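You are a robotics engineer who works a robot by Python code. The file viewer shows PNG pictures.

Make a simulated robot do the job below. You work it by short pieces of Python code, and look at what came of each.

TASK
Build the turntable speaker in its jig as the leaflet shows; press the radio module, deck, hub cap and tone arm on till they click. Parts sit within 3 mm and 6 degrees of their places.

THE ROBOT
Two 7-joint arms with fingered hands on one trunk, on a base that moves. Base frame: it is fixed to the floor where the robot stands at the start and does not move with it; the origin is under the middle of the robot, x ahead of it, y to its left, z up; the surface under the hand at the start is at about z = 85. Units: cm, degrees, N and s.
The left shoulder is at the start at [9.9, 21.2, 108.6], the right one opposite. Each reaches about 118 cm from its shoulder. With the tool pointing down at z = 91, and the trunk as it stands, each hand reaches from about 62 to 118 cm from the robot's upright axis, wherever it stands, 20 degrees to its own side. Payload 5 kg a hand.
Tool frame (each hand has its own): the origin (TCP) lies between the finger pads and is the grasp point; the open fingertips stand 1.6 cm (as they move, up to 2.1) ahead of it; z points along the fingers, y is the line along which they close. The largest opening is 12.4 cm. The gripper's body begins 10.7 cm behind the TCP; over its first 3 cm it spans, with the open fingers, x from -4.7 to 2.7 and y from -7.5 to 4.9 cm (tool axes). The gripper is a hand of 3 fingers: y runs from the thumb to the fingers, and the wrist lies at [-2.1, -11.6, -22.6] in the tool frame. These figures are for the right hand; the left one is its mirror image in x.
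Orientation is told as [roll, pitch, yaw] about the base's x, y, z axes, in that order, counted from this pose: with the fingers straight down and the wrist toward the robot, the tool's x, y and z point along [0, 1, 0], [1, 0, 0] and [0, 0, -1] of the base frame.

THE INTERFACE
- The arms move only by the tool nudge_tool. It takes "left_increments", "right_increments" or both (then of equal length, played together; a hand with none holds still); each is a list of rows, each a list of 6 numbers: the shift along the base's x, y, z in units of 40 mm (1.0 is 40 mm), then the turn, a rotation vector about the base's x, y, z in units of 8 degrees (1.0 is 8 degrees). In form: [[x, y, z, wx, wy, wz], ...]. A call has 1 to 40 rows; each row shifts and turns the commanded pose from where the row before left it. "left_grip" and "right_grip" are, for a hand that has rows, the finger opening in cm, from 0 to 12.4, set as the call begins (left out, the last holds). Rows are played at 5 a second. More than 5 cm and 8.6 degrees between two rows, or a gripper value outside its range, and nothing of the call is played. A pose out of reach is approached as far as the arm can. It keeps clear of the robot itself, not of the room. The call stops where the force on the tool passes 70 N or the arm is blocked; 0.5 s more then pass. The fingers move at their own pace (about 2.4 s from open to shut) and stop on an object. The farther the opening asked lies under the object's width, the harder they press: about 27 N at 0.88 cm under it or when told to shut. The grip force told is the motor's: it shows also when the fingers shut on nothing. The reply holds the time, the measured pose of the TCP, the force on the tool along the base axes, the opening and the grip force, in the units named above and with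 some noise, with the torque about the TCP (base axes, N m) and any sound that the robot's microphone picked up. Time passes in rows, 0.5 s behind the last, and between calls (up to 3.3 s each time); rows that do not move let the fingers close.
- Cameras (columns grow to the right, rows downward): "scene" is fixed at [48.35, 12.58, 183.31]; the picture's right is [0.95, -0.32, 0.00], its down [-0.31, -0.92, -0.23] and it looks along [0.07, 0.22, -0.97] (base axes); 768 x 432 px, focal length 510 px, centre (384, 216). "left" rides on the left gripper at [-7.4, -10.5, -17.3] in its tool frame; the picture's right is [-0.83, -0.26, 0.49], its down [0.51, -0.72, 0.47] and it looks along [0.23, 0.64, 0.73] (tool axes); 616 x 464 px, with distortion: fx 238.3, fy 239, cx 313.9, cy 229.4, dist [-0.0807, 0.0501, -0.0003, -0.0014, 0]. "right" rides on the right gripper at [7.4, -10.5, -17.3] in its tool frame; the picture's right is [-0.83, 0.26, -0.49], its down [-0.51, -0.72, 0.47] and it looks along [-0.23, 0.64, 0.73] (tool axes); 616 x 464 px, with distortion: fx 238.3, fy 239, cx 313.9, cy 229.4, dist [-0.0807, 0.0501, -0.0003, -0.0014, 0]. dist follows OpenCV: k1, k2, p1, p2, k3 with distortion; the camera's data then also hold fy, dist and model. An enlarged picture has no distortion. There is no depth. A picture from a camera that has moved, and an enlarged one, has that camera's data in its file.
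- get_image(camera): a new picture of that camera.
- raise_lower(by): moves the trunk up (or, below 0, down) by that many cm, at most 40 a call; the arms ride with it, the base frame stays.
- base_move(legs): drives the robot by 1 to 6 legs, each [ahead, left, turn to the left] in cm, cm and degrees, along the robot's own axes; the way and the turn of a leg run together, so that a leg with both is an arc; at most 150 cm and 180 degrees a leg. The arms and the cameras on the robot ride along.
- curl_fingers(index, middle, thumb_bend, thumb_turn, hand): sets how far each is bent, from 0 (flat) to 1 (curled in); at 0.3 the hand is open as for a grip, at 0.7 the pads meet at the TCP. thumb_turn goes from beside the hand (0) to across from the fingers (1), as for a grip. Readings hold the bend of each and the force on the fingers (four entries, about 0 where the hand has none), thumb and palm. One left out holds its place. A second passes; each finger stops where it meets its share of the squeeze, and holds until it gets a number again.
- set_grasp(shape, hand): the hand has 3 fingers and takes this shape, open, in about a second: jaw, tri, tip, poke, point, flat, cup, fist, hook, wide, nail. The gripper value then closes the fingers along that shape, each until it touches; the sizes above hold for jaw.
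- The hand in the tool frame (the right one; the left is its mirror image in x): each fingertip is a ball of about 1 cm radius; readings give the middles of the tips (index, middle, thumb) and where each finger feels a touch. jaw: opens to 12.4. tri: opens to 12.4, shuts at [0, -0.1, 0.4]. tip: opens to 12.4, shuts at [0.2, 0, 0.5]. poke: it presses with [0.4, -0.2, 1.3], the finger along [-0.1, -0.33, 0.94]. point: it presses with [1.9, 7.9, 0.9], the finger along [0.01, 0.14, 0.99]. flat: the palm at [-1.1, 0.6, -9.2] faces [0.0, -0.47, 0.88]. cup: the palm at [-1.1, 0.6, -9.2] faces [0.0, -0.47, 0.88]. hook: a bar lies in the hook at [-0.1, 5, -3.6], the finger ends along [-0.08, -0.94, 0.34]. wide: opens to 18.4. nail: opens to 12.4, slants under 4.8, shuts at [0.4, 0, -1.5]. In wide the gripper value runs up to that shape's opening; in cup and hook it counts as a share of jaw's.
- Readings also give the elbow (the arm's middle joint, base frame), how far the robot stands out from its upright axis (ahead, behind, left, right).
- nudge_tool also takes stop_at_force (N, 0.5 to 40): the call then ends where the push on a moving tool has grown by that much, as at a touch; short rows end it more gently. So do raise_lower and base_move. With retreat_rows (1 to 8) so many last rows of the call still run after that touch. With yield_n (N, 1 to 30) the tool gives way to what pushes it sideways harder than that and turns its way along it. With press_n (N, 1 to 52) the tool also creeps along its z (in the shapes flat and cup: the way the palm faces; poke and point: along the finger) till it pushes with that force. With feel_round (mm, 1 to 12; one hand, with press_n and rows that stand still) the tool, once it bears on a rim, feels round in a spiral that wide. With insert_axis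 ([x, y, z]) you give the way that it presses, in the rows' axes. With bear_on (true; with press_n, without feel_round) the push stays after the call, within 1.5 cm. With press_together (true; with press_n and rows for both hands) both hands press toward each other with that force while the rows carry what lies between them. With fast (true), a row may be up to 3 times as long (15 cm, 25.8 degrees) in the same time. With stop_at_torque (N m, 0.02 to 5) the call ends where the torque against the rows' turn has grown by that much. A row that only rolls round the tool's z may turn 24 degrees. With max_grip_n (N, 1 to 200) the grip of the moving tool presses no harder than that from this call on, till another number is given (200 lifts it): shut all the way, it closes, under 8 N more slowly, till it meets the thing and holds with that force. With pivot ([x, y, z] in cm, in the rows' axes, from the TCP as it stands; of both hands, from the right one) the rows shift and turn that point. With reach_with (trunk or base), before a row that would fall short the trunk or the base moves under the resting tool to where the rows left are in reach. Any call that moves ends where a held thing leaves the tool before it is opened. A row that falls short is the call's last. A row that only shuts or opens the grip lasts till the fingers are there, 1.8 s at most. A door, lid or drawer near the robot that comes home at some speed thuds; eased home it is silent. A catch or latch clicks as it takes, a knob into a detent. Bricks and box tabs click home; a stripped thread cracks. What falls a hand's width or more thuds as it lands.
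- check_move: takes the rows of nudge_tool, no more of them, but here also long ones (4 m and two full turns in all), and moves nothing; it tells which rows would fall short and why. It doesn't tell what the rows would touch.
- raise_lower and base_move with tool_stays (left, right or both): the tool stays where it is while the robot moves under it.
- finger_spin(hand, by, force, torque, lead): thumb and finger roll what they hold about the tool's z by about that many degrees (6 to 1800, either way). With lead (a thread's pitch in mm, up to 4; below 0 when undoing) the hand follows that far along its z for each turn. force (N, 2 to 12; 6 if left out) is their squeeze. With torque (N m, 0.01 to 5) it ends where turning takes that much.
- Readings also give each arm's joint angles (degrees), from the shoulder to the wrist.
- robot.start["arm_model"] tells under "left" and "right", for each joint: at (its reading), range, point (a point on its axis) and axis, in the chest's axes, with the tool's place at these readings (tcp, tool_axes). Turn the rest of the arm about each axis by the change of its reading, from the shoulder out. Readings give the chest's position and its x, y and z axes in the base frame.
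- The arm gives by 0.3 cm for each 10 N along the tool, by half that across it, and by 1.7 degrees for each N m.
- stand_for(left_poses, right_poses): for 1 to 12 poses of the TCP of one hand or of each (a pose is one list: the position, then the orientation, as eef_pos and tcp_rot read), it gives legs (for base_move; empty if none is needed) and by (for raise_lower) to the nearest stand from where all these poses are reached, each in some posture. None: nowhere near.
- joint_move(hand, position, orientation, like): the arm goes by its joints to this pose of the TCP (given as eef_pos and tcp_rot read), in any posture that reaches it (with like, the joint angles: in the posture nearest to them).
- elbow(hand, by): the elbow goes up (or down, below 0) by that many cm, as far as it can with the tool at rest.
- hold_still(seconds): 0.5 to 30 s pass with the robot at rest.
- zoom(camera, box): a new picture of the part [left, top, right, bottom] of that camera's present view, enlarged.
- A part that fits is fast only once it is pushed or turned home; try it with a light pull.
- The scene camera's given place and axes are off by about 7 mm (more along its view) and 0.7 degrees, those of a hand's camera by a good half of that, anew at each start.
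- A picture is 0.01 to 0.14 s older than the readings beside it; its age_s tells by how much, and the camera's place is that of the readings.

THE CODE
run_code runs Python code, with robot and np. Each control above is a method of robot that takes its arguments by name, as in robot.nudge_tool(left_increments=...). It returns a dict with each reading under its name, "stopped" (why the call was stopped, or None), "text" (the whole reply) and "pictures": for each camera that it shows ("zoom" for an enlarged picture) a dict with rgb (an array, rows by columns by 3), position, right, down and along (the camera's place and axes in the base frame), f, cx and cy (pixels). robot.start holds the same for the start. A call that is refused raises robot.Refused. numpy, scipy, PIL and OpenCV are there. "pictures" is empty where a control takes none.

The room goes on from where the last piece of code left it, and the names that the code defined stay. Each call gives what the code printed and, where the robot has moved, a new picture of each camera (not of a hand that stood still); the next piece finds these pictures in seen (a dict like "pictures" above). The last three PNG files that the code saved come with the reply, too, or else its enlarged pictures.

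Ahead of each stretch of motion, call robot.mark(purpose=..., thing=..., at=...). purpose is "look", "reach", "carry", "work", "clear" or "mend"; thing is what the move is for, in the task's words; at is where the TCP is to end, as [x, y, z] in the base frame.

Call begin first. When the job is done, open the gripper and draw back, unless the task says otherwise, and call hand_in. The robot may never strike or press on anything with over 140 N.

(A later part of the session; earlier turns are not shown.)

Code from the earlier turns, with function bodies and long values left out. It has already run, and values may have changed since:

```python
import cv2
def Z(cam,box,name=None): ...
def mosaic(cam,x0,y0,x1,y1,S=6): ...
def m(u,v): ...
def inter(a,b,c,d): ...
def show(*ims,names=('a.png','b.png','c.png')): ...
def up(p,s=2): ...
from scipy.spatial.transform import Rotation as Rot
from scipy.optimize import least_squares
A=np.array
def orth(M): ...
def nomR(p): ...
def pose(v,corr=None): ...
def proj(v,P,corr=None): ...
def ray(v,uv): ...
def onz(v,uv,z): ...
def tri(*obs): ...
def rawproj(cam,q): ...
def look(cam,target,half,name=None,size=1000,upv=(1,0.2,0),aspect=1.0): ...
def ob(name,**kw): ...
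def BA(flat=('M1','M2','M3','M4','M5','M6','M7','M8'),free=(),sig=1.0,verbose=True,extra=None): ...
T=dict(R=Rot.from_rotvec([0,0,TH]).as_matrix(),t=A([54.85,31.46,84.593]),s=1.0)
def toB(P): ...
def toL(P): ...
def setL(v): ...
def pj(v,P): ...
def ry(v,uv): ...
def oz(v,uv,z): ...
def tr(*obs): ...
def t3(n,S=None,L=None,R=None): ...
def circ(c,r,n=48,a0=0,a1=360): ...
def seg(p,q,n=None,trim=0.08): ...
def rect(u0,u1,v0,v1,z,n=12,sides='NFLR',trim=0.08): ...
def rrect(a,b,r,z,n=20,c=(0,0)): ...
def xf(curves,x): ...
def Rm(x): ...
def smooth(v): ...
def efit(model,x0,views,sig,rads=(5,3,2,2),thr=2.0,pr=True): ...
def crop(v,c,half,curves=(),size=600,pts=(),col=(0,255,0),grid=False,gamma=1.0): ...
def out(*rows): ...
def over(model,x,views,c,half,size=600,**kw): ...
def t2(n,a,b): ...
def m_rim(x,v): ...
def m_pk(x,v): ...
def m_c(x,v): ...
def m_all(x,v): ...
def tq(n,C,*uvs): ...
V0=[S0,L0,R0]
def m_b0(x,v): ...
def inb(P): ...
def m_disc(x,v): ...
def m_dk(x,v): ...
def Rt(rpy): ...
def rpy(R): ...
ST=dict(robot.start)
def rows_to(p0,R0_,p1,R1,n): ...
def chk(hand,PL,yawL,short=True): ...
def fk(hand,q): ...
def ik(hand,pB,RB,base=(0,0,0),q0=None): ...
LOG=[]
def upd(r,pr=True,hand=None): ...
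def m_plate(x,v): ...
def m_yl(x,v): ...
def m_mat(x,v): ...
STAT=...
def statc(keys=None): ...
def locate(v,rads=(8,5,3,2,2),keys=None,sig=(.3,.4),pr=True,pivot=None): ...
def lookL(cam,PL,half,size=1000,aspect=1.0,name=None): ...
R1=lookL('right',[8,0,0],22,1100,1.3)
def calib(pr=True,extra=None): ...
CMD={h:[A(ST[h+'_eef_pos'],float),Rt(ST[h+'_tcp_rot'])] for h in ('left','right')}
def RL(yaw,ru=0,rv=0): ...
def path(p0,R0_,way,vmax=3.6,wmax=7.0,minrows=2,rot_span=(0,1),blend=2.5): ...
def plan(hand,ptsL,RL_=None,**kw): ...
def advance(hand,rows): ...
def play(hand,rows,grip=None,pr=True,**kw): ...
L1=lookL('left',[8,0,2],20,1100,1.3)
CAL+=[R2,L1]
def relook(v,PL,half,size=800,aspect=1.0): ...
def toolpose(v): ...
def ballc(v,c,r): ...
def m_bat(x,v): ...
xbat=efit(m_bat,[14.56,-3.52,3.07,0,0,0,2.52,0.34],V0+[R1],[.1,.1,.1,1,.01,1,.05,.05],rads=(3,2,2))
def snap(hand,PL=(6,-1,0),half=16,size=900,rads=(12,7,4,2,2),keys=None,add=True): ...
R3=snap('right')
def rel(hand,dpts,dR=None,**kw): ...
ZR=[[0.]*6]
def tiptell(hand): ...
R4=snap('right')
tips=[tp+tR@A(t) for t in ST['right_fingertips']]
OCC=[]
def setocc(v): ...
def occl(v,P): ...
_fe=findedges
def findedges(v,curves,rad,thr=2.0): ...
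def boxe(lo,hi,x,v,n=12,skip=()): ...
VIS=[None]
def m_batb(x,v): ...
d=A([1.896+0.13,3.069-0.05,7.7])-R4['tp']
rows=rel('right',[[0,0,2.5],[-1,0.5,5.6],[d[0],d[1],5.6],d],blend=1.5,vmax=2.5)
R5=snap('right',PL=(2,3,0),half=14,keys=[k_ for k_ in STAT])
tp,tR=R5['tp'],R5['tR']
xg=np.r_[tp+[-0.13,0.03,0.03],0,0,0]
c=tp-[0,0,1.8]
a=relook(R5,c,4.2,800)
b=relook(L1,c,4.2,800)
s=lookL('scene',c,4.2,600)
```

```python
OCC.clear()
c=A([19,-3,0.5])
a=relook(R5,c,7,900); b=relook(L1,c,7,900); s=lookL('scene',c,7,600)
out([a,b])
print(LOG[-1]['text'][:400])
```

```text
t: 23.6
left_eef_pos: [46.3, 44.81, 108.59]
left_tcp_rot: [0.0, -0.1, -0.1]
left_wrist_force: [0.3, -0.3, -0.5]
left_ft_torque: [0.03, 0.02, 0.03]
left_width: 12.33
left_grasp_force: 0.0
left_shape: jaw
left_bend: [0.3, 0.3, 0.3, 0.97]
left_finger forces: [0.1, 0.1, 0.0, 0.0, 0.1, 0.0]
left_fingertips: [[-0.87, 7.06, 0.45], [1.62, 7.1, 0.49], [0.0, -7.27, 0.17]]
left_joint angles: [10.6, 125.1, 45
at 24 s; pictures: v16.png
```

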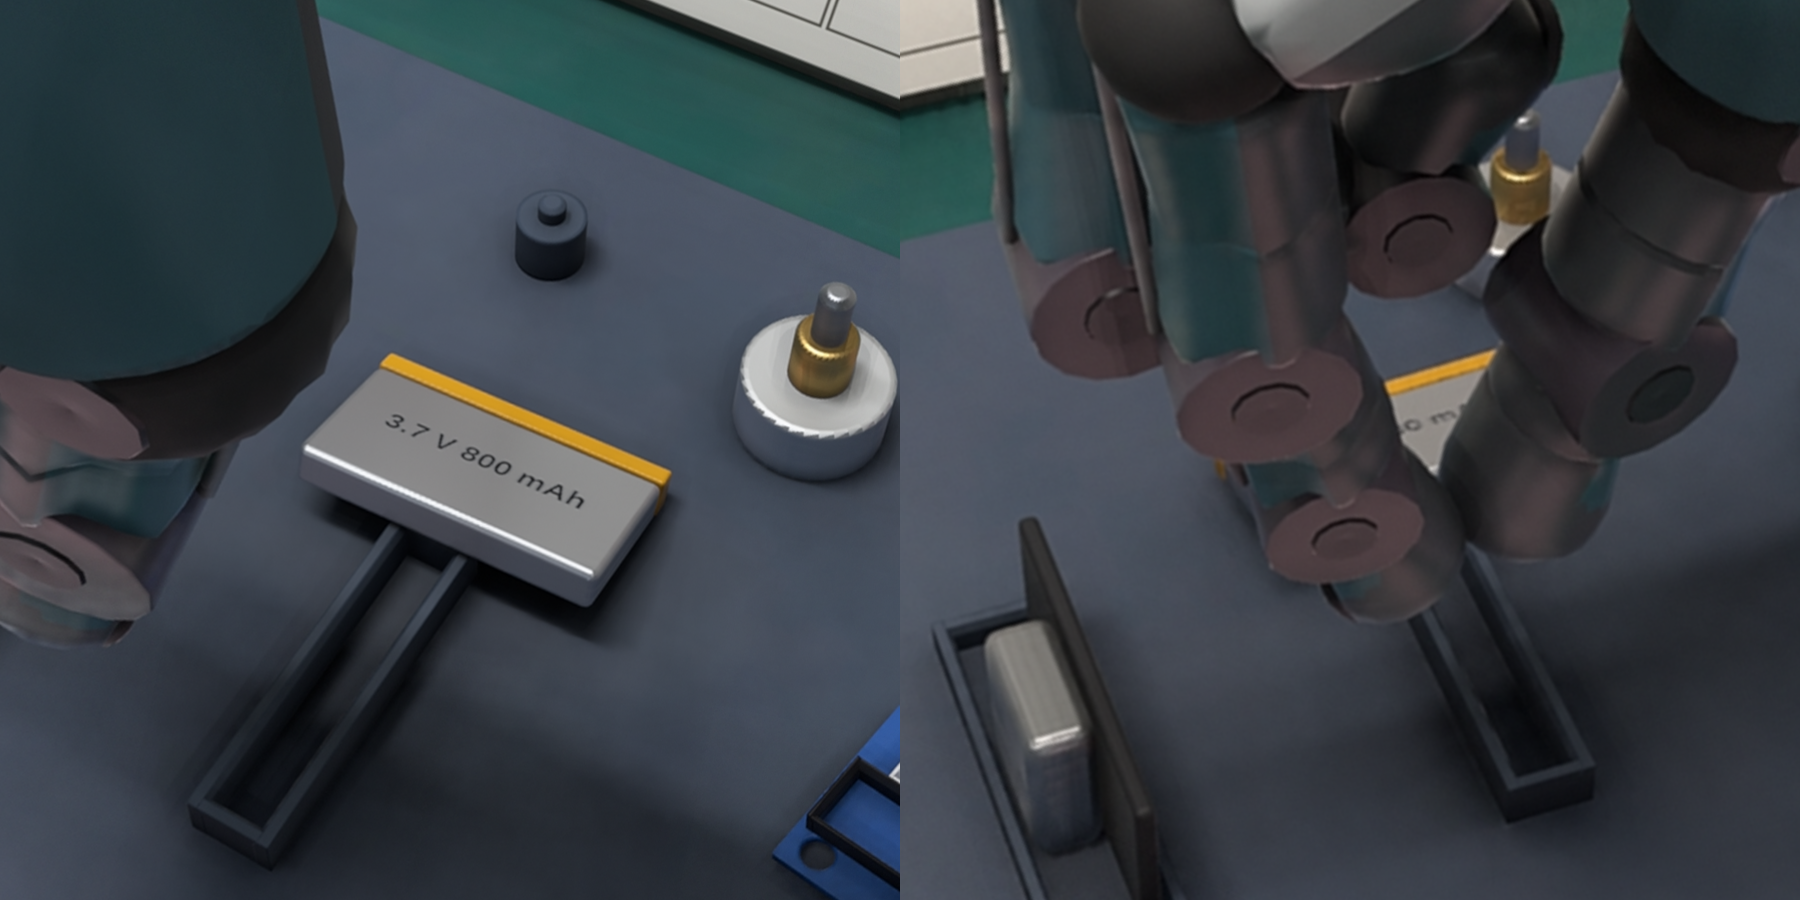

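```python
BAT0=Rot.from_rotvec([0,np.pi/2,0]).as_matrix()@Rot.from_rotvec([0,0,-np.pi/2]).as_matrix()  # lying: top toward +u
def m_batl(x,v): # lying frame: origin at the centre; x toward top, y long, z thick
    return boxe([-1.52,-2.5,-0.32],[1.52,2.5,0.32],x,v)
pts2=A([(388,354),(671,473),(591,577),(303,447),(586,607),(303,482)],float)
P3=A([[1.52,2.5,.335],[1.52,-2.5,.335],[-1.52,-2.47,.3],[-1.52,2.47,.3],[-1.52,-2.47,-.3],[-1.52,2.47,-.3]])
def rr(x):
    P=xf([P3],x)[0]; low=xf([A([[1.52,2.5,-.335],[1.52,-2.5,-.335]])],x)[0][:,2]
    return np.r_[(pj(a,P)-pts2).ravel(),low*100]
s_=least_squares(rr,[18.3,-3.5,0.8,0,0,18]); xl=s_.x; print(xl,s_.fun.round(1))
setocc(R5); VIS[0]=xl
xl=efit(m_batl,xl,[a,b,s],[.1,.1,.05,2,1,3],rads=(5,3,2)); OCC.clear()
out([crop(v,xl[:3],4.2,m_batl(xl,v),660,gamma=0.7) for v in (a,b,s)])
xh=efit(m_plate,[11.75,17.38,-4.17,-2.87,0.8],V0+[R1],.1,rads=(3,2,2))
```

```text
[18.629 -3.614  0.813  3.015 -1.056 19.224] [ 3.7  0.3  1.4 -1.6  3.8  0.6 -2.8  1.5  0.9  1.1 -6.9 -2.8 -0.7 -0.3]
[18.65  -3.615  0.811  3.065 -0.606 18.816] | n [99, 5, 13] of [126, 126, 126] med 0.45 sd [0.026 0.011 0.043 0.201 0.273 0.189]
[11.723 17.245 -4.19  -2.858  0.886] | n [70, 56, 56, 68] of [80, 80, 80, 80] med 0.17 sd [0.007 0.01  0.006 0.005 0.012]
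at 24 s; pictures: v17.png
```

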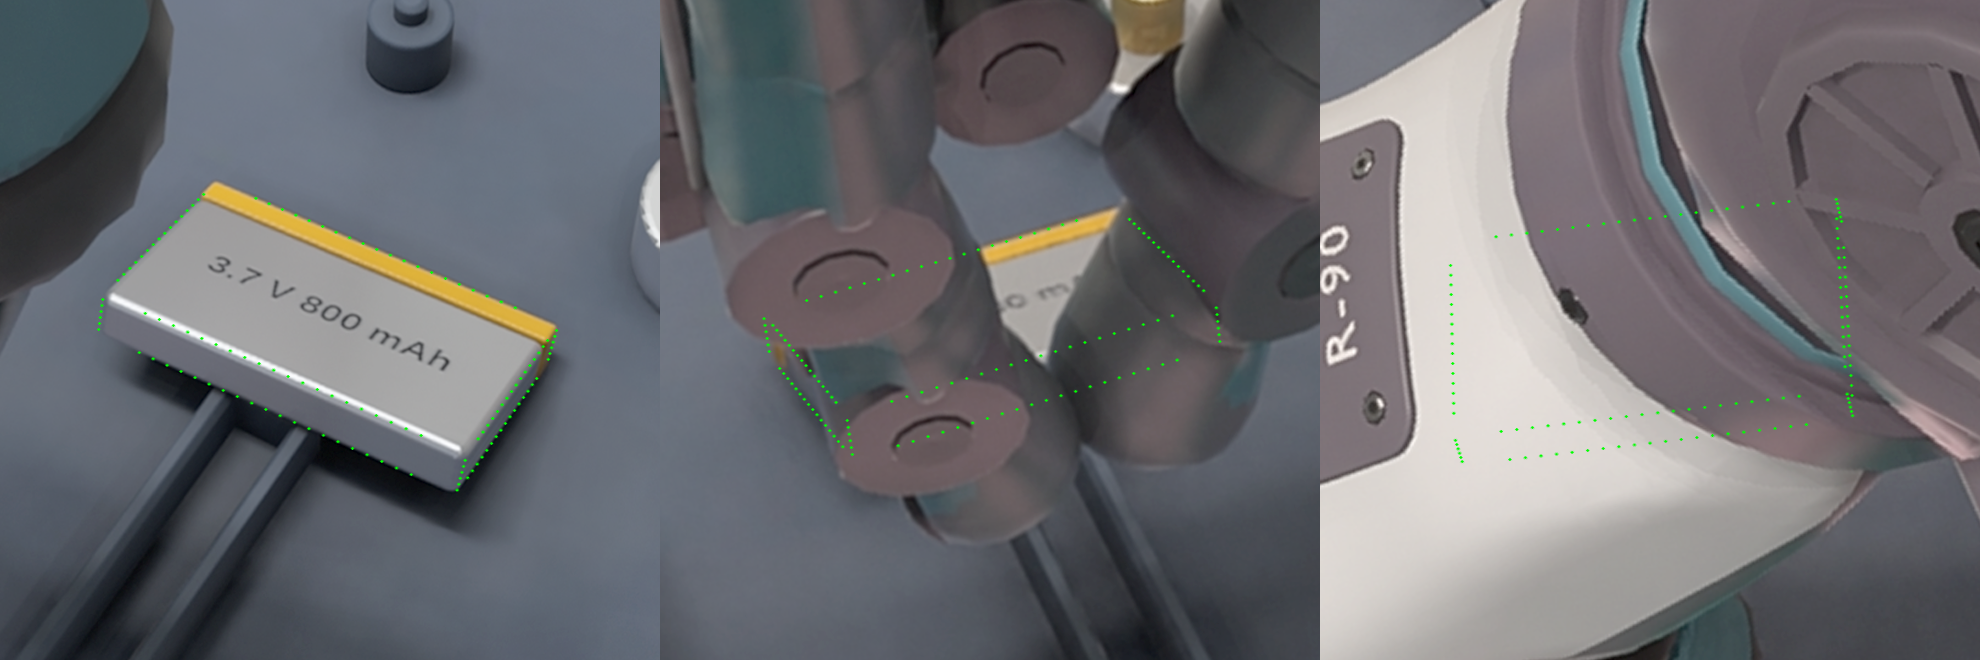

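```python
def rebase(v): CMD[v['cam']]=[toB(v['tp']),T['R']@v['tR']]
def cur(hand): return toL(CMD[hand][0]),T['R'].T@CMD[hand][1]
def mark(purpose,thing,PL): robot.mark(purpose=purpose,thing=thing,at=[float(x) for x in toB(PL).round(1)])
calib(pr=True)
R5['tp'],R5['tR']=toolpose(R5); rebase(R5)
Rb=Rm(xl); pin1=A(xl[:3])+Rb@A([-0.62,0,0.15]); print('pinch',pin1)
Rg=Rot.from_rotvec(Rb[:,1]*np.radians(20)).as_matrix()@RL(93)
tg=pin1-Rg@A([0.05,0,0.4])
mark('mend','battery',tg)
rows=plan('right',[tg+[0.3,-0.2,3.2]],Rg,minrows=7)
print(robot.check_move(right_increments=rows)['text'])
play('right',rows,grip=5.7,max_grip_n=8)
R6=snap('right',PL=(6,-1,0),half=16); rebase(R6)
def tipsL(v): return [v['tp']+v['tR']@t for t in v['tips']]
print(tipsL(R6))
c=R6['tp']-[0,0,1]
a=relook(R6,c,6,800); b=relook(L1,c,6.5,800)
out([crop(v,c,hf,[ballc(v,t,1) for t in tipsL(R6)]+m_batl(xl,v),800,gamma=0.7) for v,hf in ((a,6),(b,6.5))])
```

```text
T [54.648 31.485 84.982  0.022 -0.023 12.968  0.993] sd [0.042 0.041 0.21  0.033 0.033 0.115 0.002]
{'scene': array([-0.094,  0.215, -0.557, -0.327, -0.441, -1.032]), 'left': array([ 0.119, -0.033, -0.017, -0.075, -0.167, -0.447]), 'right': array([-0.274, -0.154, -0.204, -0.181, -0.095,  0.099])}
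right [-0.068 -0.038  0.089 -0.022 -0.023  0.118]
right [-0.087 -0.002  0.056  0.081  0.026 -0.046]
left [-0.029 -0.055 -0.04  -0.027 -0.009 -0.082]
right [ 0.035 -0.001  0.007  0.015 -0.007 -0.048]
right [-0.027  0.025  0.045  0.083 -0.08   0.015]
right [ 0.084 -0.007 -0.132 -0.225  0.039 -0.03 ]
pinch [18.112 -3.646  1.153]
every row is in reach
right fingertips at the last pose, as now bent (base frame): [[72.8, 32.7, 89.1], [76.7, 32.3, 94.5], [73.7, 30.9, 89.2]]
right L [18.8  -3.94  4.55] rot [19.8, -0.1, 106.1] F [0.3, -1.3, -0.2] w 5.62 g 0.0 ff [0.0, 0.0, 0.0, 0.0, 0.1, 0.0] tips [[0.03, 3.87, 0.55], [-1.35, -0.33, -5.73], [0.01, -4.04, 0.36]]
{'t': 25.5}
right locate [ 0.035  0.054  0.001  0.124 -0.208  0.095] n 429 med 0.28 in 0.88 sd [0.027 0.023 0.028 0.04  0.039 0.037]
  tool [18.652 -3.85   4.611] [19.78 -0.13 93.24] vis-cmd [ 0.057 -0.015 -0.101] vis-read [-0.143  0.088  0.058]
[array([18.219,  0.002,  4.113]), array([21.875, -4.01 ,  9.546]), array([18.75 , -7.891,  4.267])]
at 26 s; pictures: scene, right, v18.png
```

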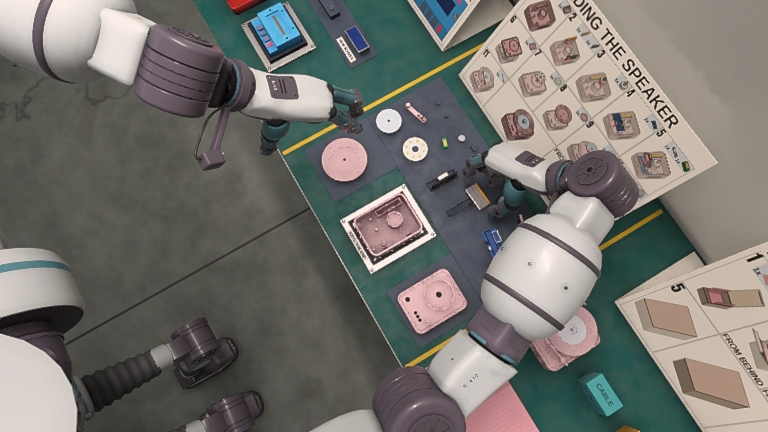

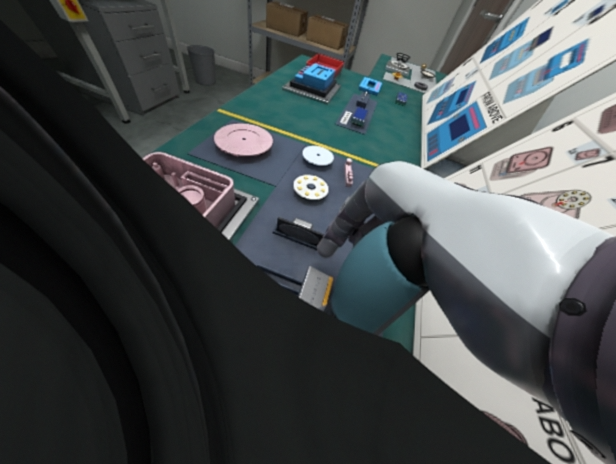

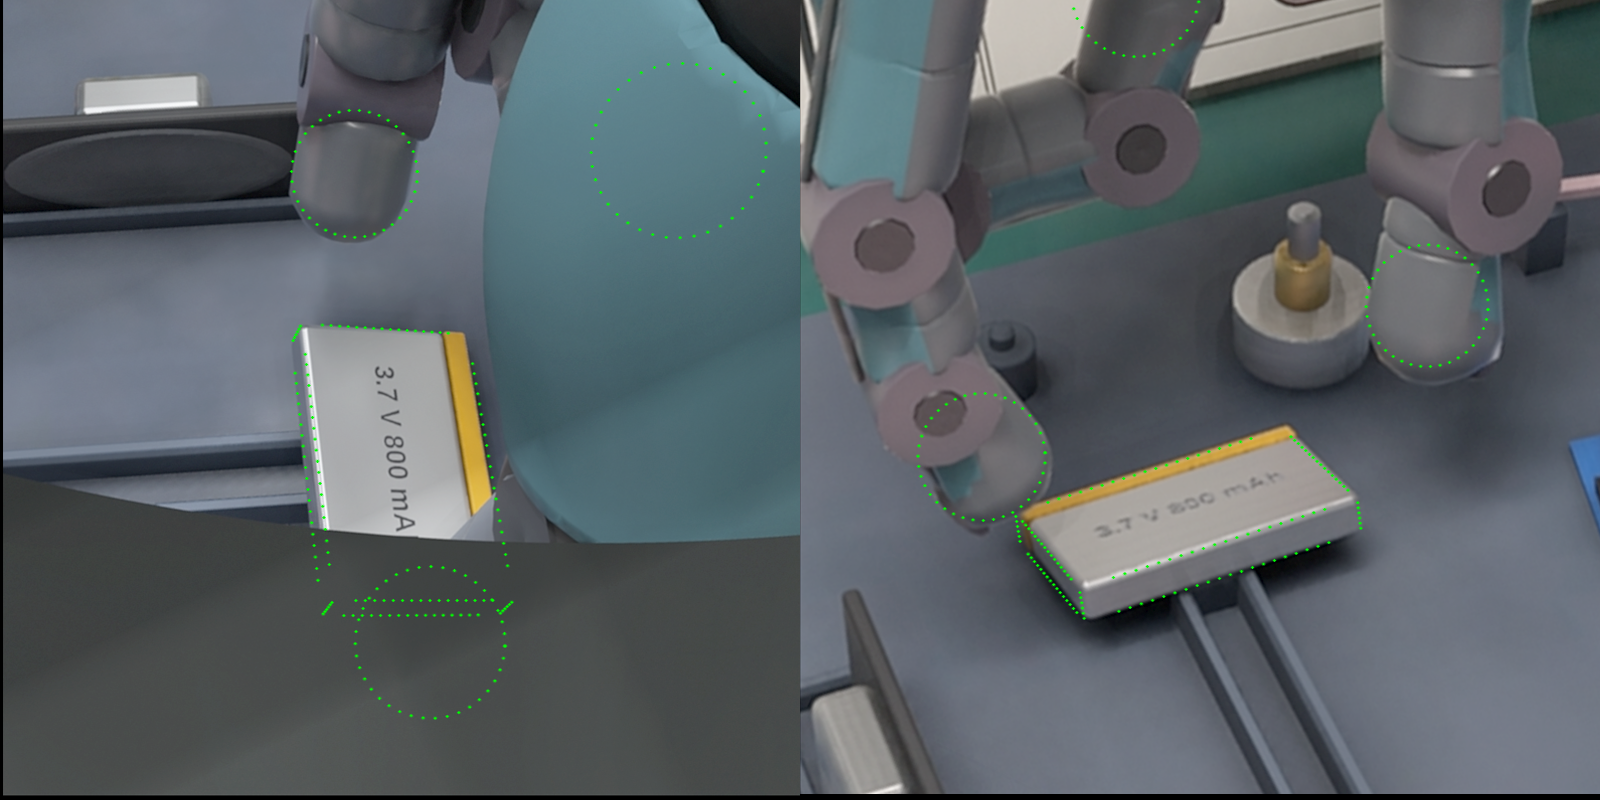

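```python
pin1=A(xl[:3])+Rb@A([-0.85,0,0.15]); print(pin1)
Rg=Rot.from_rotvec(np.radians([1.0,0,0])).as_matrix()@Rg
tg=pin1-Rg@A([0.03,0.0,0.42]); print(tg)
play('right',plan('right',[tg+[0,0,0.6]],Rg,minrows=5))
r=play('right',rel('right',[[0,0,-0.75]],minrows=6),stop_at_force=1.5)
print(ST.get('right_touch'))
R7=snap('right',PL=(12,6,0),half=14,add=False)
print(tipsL(R7))
c=R7['tp']-[0,0,0.3]
b=relook(L1,c,6,900)
out([crop(v,c,hf,[ballc(v,t,1) for t in tipsL(R7)],900,gamma=0.7) for v,hf in ((b,6),)])
```

```text
[17.895 -3.658  1.227]
[18.066 -3.655  1.612]
right L [18.06 -3.72  2.28] rot [20.1, -0.8, 106.1] F [-0.5, -1.5, 0.2] w 5.62 g 0.0 ff [0.0, 0.0, 0.0, 0.1, 0.1, 0.0] tips [[0.03, 3.87, 0.55], [-1.35, -0.33, -5.73], [0.01, -4.04, 0.36]]
{'t': 27.0}
right L [17.95 -3.68  2.03] rot [20.1, -0.7, 106.1] F [-1.0, -0.2, -0.2] w 5.63 g 0.1 ff [0.1, 0.0, 0.0, 0.0, 0.2, 0.0] tips [[0.03, 3.87, 0.55], [-1.35, -0.33, -5.73], [-0.06, -3.9, 0.39]]
{'stopped': "stopped in row 4 (right hand): the force on the tool changed by as much as was asked; the commanded pose now lies on the row's line, as far along as the tool got", 't': 28.4, 'stopped in row 4 (right hand)': "the force on the tool changed by as much as was asked; the commanded pose now lies on the row's line, as far along as the tool got"}
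[[0.31, 0.37, 0.4], None, [0.02, -0.28, 0.44]]
right locate [ 0.035  0.033 -0.058  0.079  0.093  0.022] n 463 med 0.2 in 0.88 sd [0.023 0.012 0.025 0.034 0.031 0.035]
  tool [18.064 -3.63   2.035] [20.16 -0.56 93.09] vis-cmd [0.109 0.054 0.009] vis-read [0.109 0.054 0.009]
[array([17.637,  0.227,  1.567]), array([21.322, -3.833,  6.945]), array([18.196, -7.525,  1.61 ])]
at 28 s; pictures: scene, right, v19.png
```

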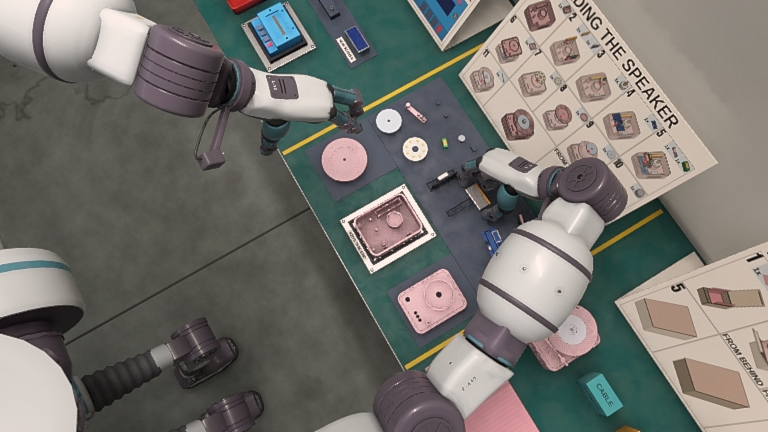

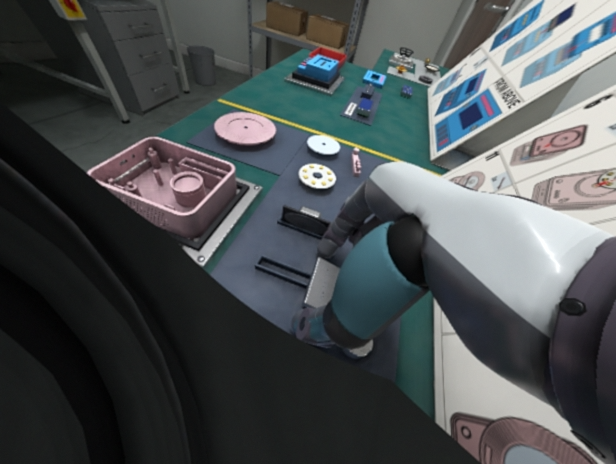

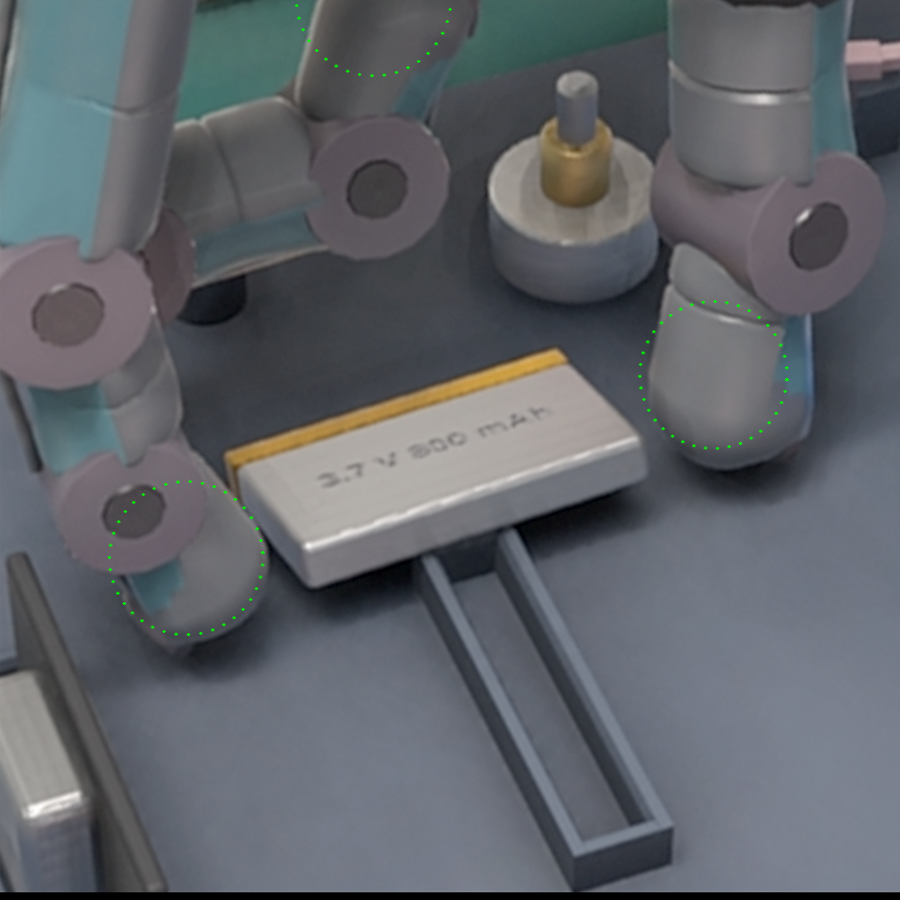

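```python
print(LOG[-1]['text'][900:2200])
ti=tipsL(R7)
sc=lookL('scene',[18,-3.6,1],7,900)
ri=relook(R7,[18,-3.6,1],7,900)
out([crop(v,[18,-3.6,1],7,[ballc(v,t,1) for t in ti],900,gamma=0.6) for v in (sc,ri)])
```

```text
.8]
right_elbow: [49.19, -1.39, 102.15]
right joints allow a turn about the tool's z of: [180.0, -10.0]
trunk travel left (down, up): [-27.5, 28.9]
robot x, y, heading: [-12.45, 11.65, 12.3]
stands out: [104.2, 29.7, 68.1, 34.9]
chest position: [-4.17, 13.39, 109.7]
chest axes: [[0.7897, 0.1675, -0.5902], [-0.2075, 0.9782, 0.0], [0.5774, 0.1225, 0.8072]]
stopped in row 4 (right hand): the force on the tool changed by as much as was asked; the commanded pose now lies on the row's line, as far along as the tool got
at 28 s; pictures: v20.png
```

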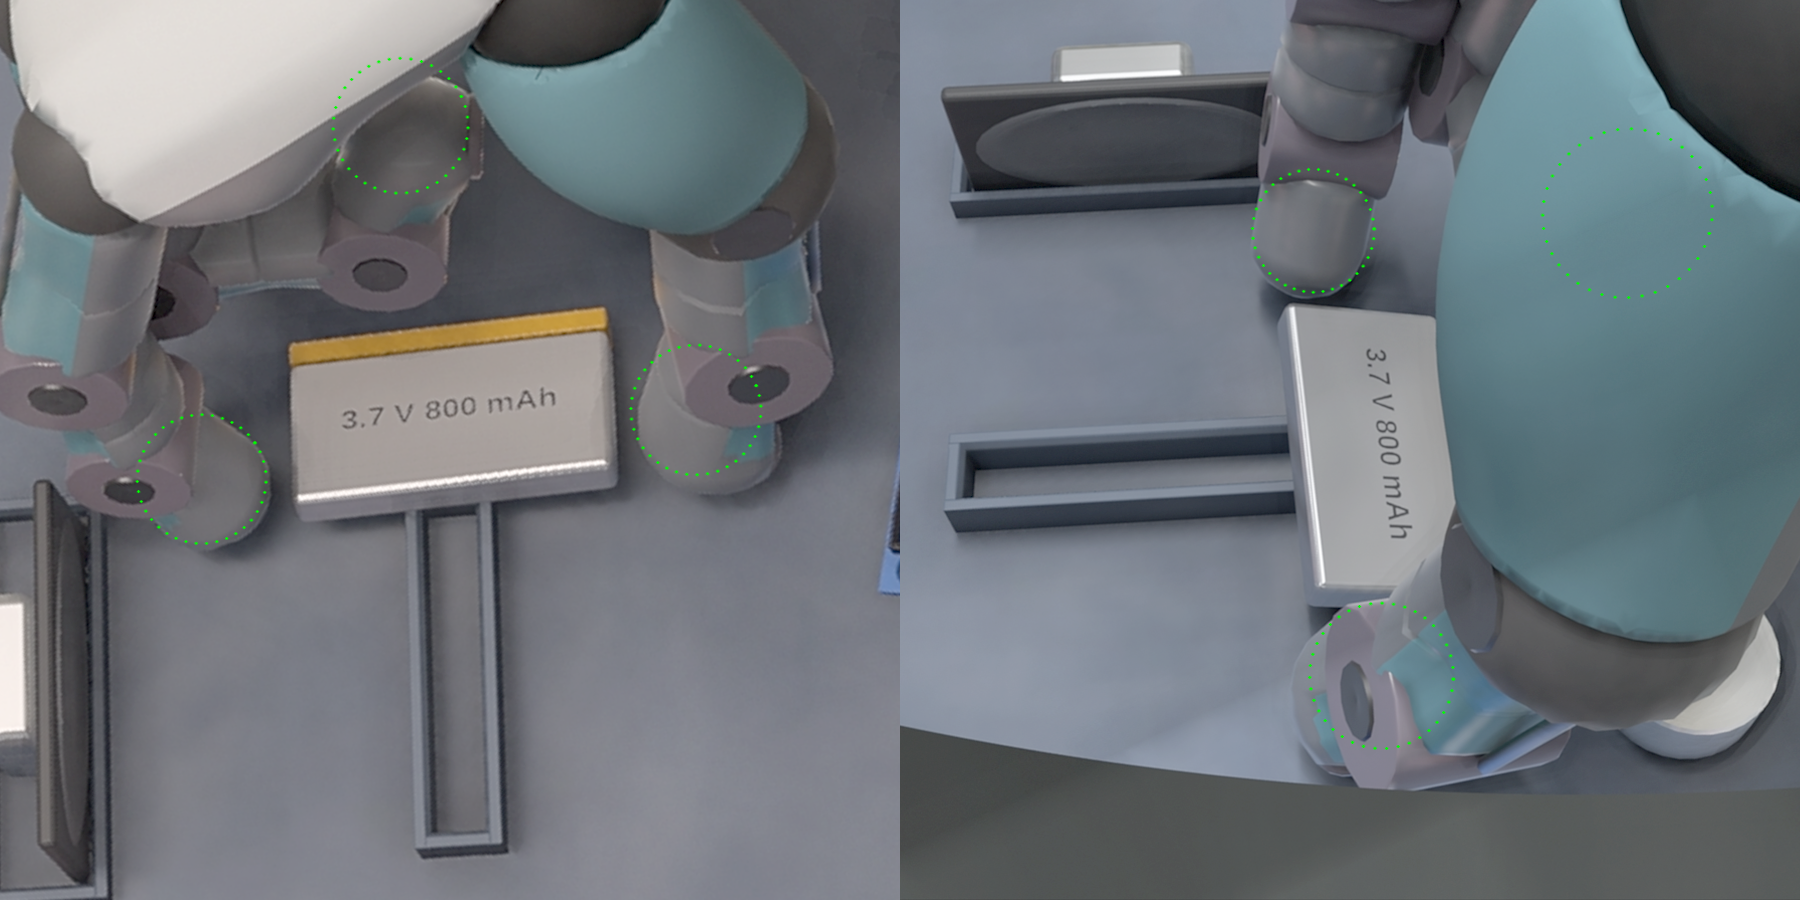

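```python
def planeview(v,o,e1,e2,lim,ppc=80,gamma=0.6,step=0.5):
    xs=np.arange(lim[0],lim[1],1/ppc); ys=np.arange(lim[2],lim[3],1/ppc); X,Y=np.meshgrid(xs,ys)
    P=A(o)+X[...,None]*A(e1)+Y[...,None]*A(e2); q=pj(v,P.reshape(-1,3)).reshape(*X.shape,2)-0.5
    im=cv2.remap(v['rgb'],q[...,0].astype(np.float32),q[...,1].astype(np.float32),cv2.INTER_CUBIC)
    im=(255*(im/255.)**gamma).astype(np.uint8)
    for x in np.arange(np.ceil(lim[0]/step)*step,lim[1],step):
        for y in np.arange(np.ceil(lim[2]/step)*step,lim[3],step):
            big=abs(x-round(x))<1e-6 and abs(y-round(y))<1e-6
            cv2.circle(im,(int(round((x-lim[0])*ppc)),int(round((y-lim[2])*ppc))),2 if big else 1,(0,255,0) if big else (255,255,0),-1)
    for x in np.arange(np.ceil(lim[0]),lim[1]): cv2.putText(im,str(int(x)),(int((x-lim[0])*ppc)-6,14),0,0.5,(255,0,0),1)
    for y in np.arange(np.ceil(lim[2]),lim[3]): cv2.putText(im,str(int(y)),(2,int((y-lim[2])*ppc)+5),0,0.5,(255,0,0),1)
    return im
b=relook(L1,R7['tp']+[0,0,1],7,1000)
out(planeview(b,R7['tp'],-R7['tR'][:,1],R7['tR'][:,2],[-7,7,-5,3],110))
```

```text
at 28 s; pictures: v21.png
```

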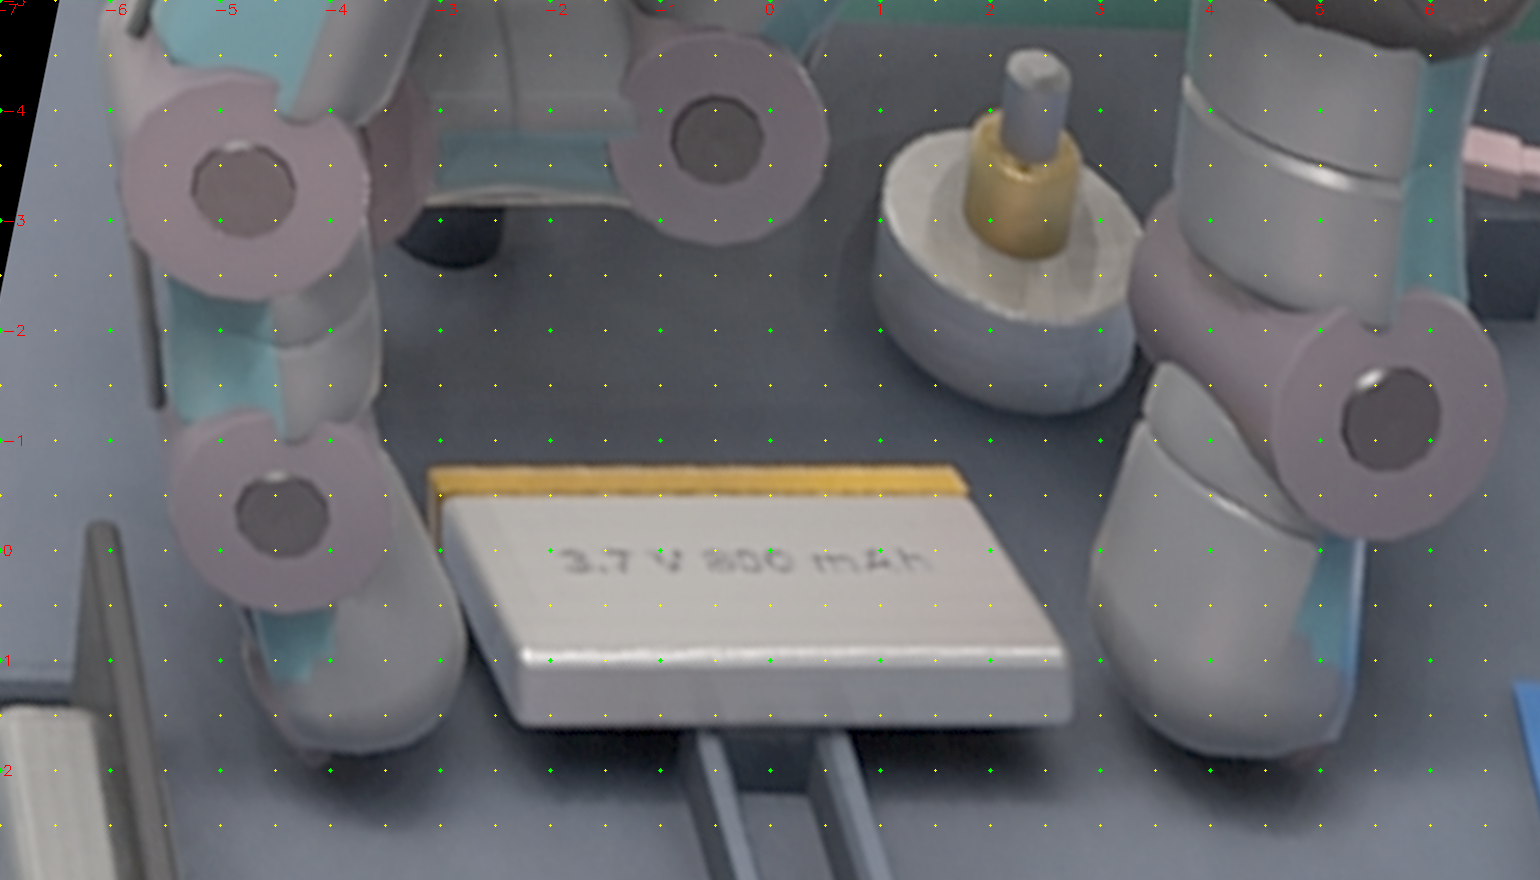

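```python
rebase(R7)
play('right',rel('right',[[-0.15,0,0.02]],minrows=2))
play('right',ZR,grip=0,max_grip_n=8); print(LOG[-1].get('right_touch'))
play('right',rel('right',[[0,0,1.0]],minrows=5)); print(LOG[-1].get('right_touch'))
R8=snap('right',PL=(12,6,0),half=14,add=False); rebase(R8); setocc(R8)
c=R8['tp']-[0,0,0.8]
b=relook(L1,c,5,800); sc=lookL('scene',c,5,700); ri=relook(R8,c,5,800)
xg=xl+A([0,0,1,0,0,0]); VIS[0]=xg
out([crop(v,c,5,m_batl(xg,v),660,gamma=0.7) for v in (b,sc,ri)])
```

```text
right L [17.95 -3.84  1.99] rot [20.1, -0.7, 106.1] F [0.5, 0.1, 0.3] w 5.63 g 0.1 ff [0.0, 0.0, 0.0, 0.1, 0.1, 0.0] tips [[0.03, 3.87, 0.55], [-1.35, -0.33, -5.73], [-0.06, -3.9, 0.39]]
{'t': 29.0}
right L [17.95 -3.83  1.99] rot [20.1, -0.8, 106.1] F [-0.4, -0.3, 0.2] w 4.56 g 8.1 ff [6.9, 0.0, 0.0, 0.1, 7.0, 0.0] tips [[-0.04, 3.35, 0.51], [-1.32, -0.37, -6.43], [-0.01, -3.33, 0.38]]
{'t': 30.3}
[[0.04, 2.59, 0.52], None, [0.07, -2.45, 0.42]]
right L [17.87 -3.81  3.12] rot [20.1, -0.8, 106.1] F [-0.5, 0.7, 0.1] w 4.53 g 8.0 ff [6.7, 0.0, 0.0, 0.0, 6.8, 0.1] tips [[-0.04, 3.35, 0.51], [-1.33, -0.28, -7.08], [-0.01, -3.33, 0.38]]
{'t': 31.7}
[[-0.07, 2.63, 0.45], None, [-0.03, -2.4, 0.46]]
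right locate [-0.03  -0.029  0.03   0.052  0.042  0.012] n 447 med 0.2 in 0.88 sd [0.021 0.012 0.025 0.035 0.034 0.032]
  tool [17.944 -3.659  3.12 ] [20.12 -0.61 93.08] vis-cmd [ 0.03  -0.029  0.066] vis-read [ 0.07   0.151 -0.003]
at 32 s; pictures: scene, right, v22.png
```

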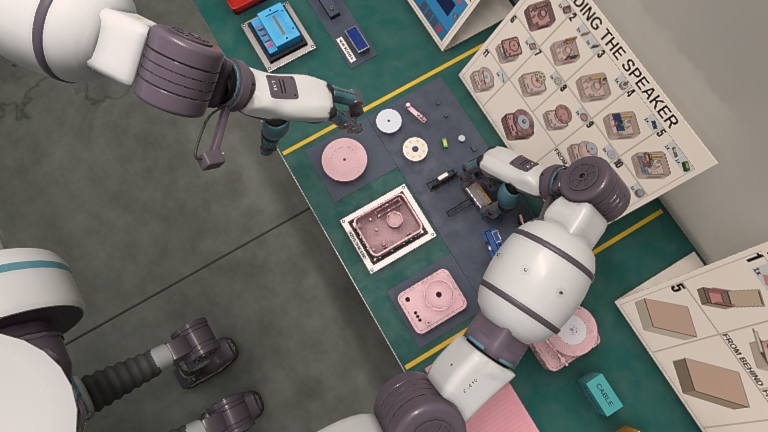

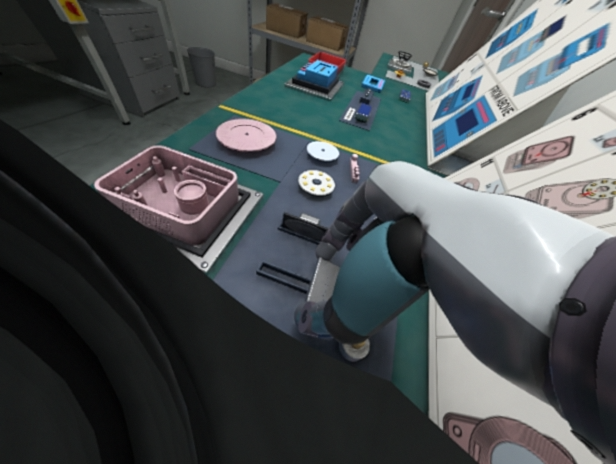

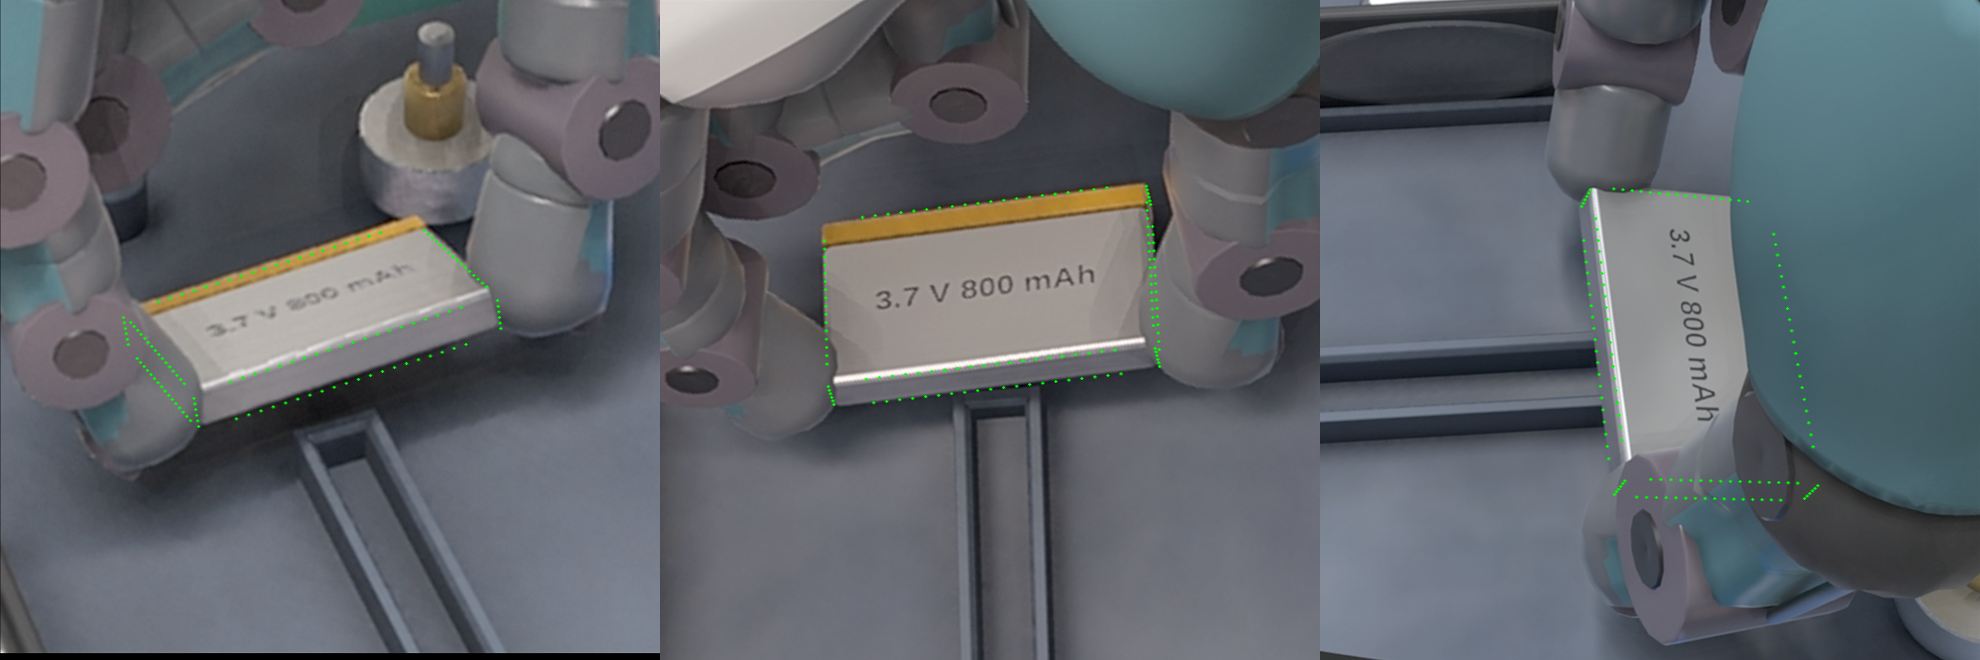

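```python
xg=efit(m_batl,xg,[b,sc,ri],[.2,.2,.2,3,3,5],rads=(7,4,3,2))
def inhand(v,x): return v['tR'].T@(A(x[:3])-v['tp']), v['tR'].T@Rm(x)
ph,Rh=inhand(R8,xg); print(ph); print(Rh)
for t in ([-0.07,2.63,0.45],[-0.03,-2.4,0.46]): print('touch in part',Rh.T@(A(t)-ph))
def chkL(hand,seq):
    sv=[c.copy() for c in CMD[hand]]; rows=[]
    for P,R in seq:
        p0,R0_=CMD[hand]; r=rows_to(p0,R0_,toB(P),T['R']@R,5); rows+=r; advance(hand,r)
    CMD[hand]=sv; return robot.check_move(**{hand+'_increments':rows})['text'].split('\n')[0][:300]
for al in (25,30,35,40,45):
    print(al,chkL('right',[([11,-3.6,2],RL(90,0,-5)),([12.5,-3.6,1.8],RL(90,0,al)),([8,0,8],RL(50,0,0)),([1.9,3.2,6],RL(0,-(64-al),0))]))
```

```text
[18.638 -3.621  1.943  3.448 -1.156 18.967] | n [71, 73, 52] of [126, 126, 126] med 0.35 sd [0.003 0.006 0.004 0.147 0.172 0.102]
[-1.058 -0.012  0.866]
[[-1.     0.002  0.02 ]
 [ 0.003  1.     0.012]
 [-0.019  0.012 -1.   ]]
touch in part [-0.973  2.638  0.468]
touch in part [-1.026 -2.391  0.396]
25 right hand would fall short: row 20 (row 20: the arm would meet the other arm; short by 1.4 cm and 12.0 degrees; the last pose is in reach with the trunk moved by 5.0 cm; with reach_with the robot looks for a place from which the rows are in reach)
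30 right hand would fall short: row 20 (row 20: the arm would meet the other arm; short by 1.0 cm and 8.0 degrees; the last pose is in reach with the trunk moved by 5.0 cm; with reach_with the robot looks for a place from which the rows are in reach)
35 right hand would fall short: row 20 (row 20: the arm would meet the other arm; short by 0.5 cm and 4.0 degrees; the last pose is in reach with the trunk moved by 5.0 cm; with reach_with the robot looks for a place from which the rows are in reach)
40 every row is in reach
45 every row is in reach
at 32 s; pictures: scene
```

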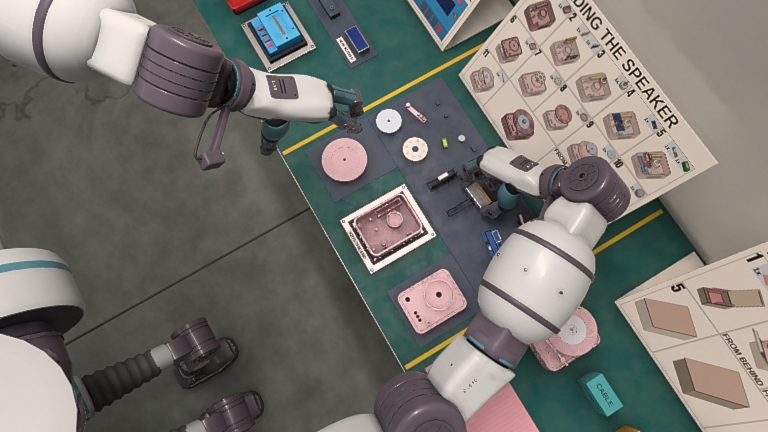

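```python
def zprior(): return [(T['t'][2]-85.12)/0.02]
_cal=calib
def calib(pr=True): return _cal(pr,zprior)
calib(pr=True)
R8['tp'],R8['tR']=toolpose(R8); rebase(R8); ph,Rh=inhand(R8,xg); print(ph)
def tool_for(x,ph,Rh):
    R=Rm(x)@Rh.T; return A(x[:3])-R@ph,R
tg,Rg=tool_for([11.3,-3.62,1.3,0,0,-1],ph,Rh); print(tg,rpy(Rg))
mark('mend','battery',tg)
p,_=cur('right')
play('right',plan('right',[[p[0]-2,p[1],p[2]],tg+[0,0,0.9],tg],Rg,vmax=1.0,wmax=3,blend=1.0,rot_span=(0,0.8)))
print(LOG[-1].get('right_touch'))
play('right',ZR*3,grip=5.7)
R9=snap('right',PL=(6,-1,0),half=16); rebase(R9); setocc(R9)
c=A([11.3,-3.6,0.9])
b=relook(L1,c,5,800); sc=lookL('scene',c,5,700); ri=relook(R9,c,5,800)
xg=A([11.2,-3.62,0.98,0,0,-26]); VIS[0]=xg
out([crop(v,c,5,m_batl(xg,v),660,gamma=0.7) for v in (b,sc,ri)])
```

```text
T [54.646 31.468 85.118  0.001 -0.016 12.983  0.993] sd [0.039 0.039 0.02  0.032 0.032 0.099 0.002]
{'scene': array([-0.091,  0.163, -0.667, -0.348, -0.442, -1.048]), 'left': array([ 0.065, -0.097, -0.107, -0.08 , -0.158, -0.47 ]), 'right': array([-0.208, -0.223, -0.297, -0.178, -0.092,  0.055])}
right [-0.089  0.007  0.054  0.095 -0.013 -0.03 ]
left [-0.03  -0.054 -0.043 -0.026 -0.009 -0.083]
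right [ 0.033  0.01   0.005  0.029 -0.046 -0.032]
right [-0.028  0.036  0.043  0.097 -0.118  0.031]
right [ 0.081  0.005 -0.133 -0.211  0.    -0.014]
right [ 0.011 -0.045 -0.009 -0.097  0.17  -0.078]
[-1.057 -0.003  0.724]
[10.244 -3.623  2.027] [ 0.148 -0.718 89.835]
right L [10.32 -3.63  1.78] rot [0.1, -1.0, 103.0] F [-0.6, 0.4, -0.3] w 4.53 g 8.0 ff [6.8, 0.0, 0.1, 0.0, 6.8, 0.0] tips [[-0.04, 3.35, 0.51], [-1.33, -0.28, -7.08], [-0.01, -3.33, 0.38]]
{'t': 34.4}
[[0.01, 2.61, 0.49], None, [-0.02, -2.43, 0.39]]
right L [10.33 -3.62  1.8 ] rot [0.1, -1.0, 103.0] F [-0.3, -0.2, -0.1] w 5.7 g 0.0 ff [0.1, 0.0, 0.0, 0.0, 0.0, 0.1] tips [[-0.02, 3.74, 0.43], [-1.27, -0.45, -5.81], [0.02, -3.82, 0.37]]
{'t': 35.9}
right locate [ 0.025 -0.044 -0.056  0.052  0.005 -0.025] n 669 med 0.17 in 0.92 sd [0.013 0.006 0.008 0.019 0.03  0.017]
  tool [10.306 -3.581  1.949] [ 0.18 -0.98 90.  ] vis-cmd [ 0.062  0.043 -0.078] vis-read [-0.019  0.039  0.147]
at 36 s; pictures: scene, right, v23.png
```

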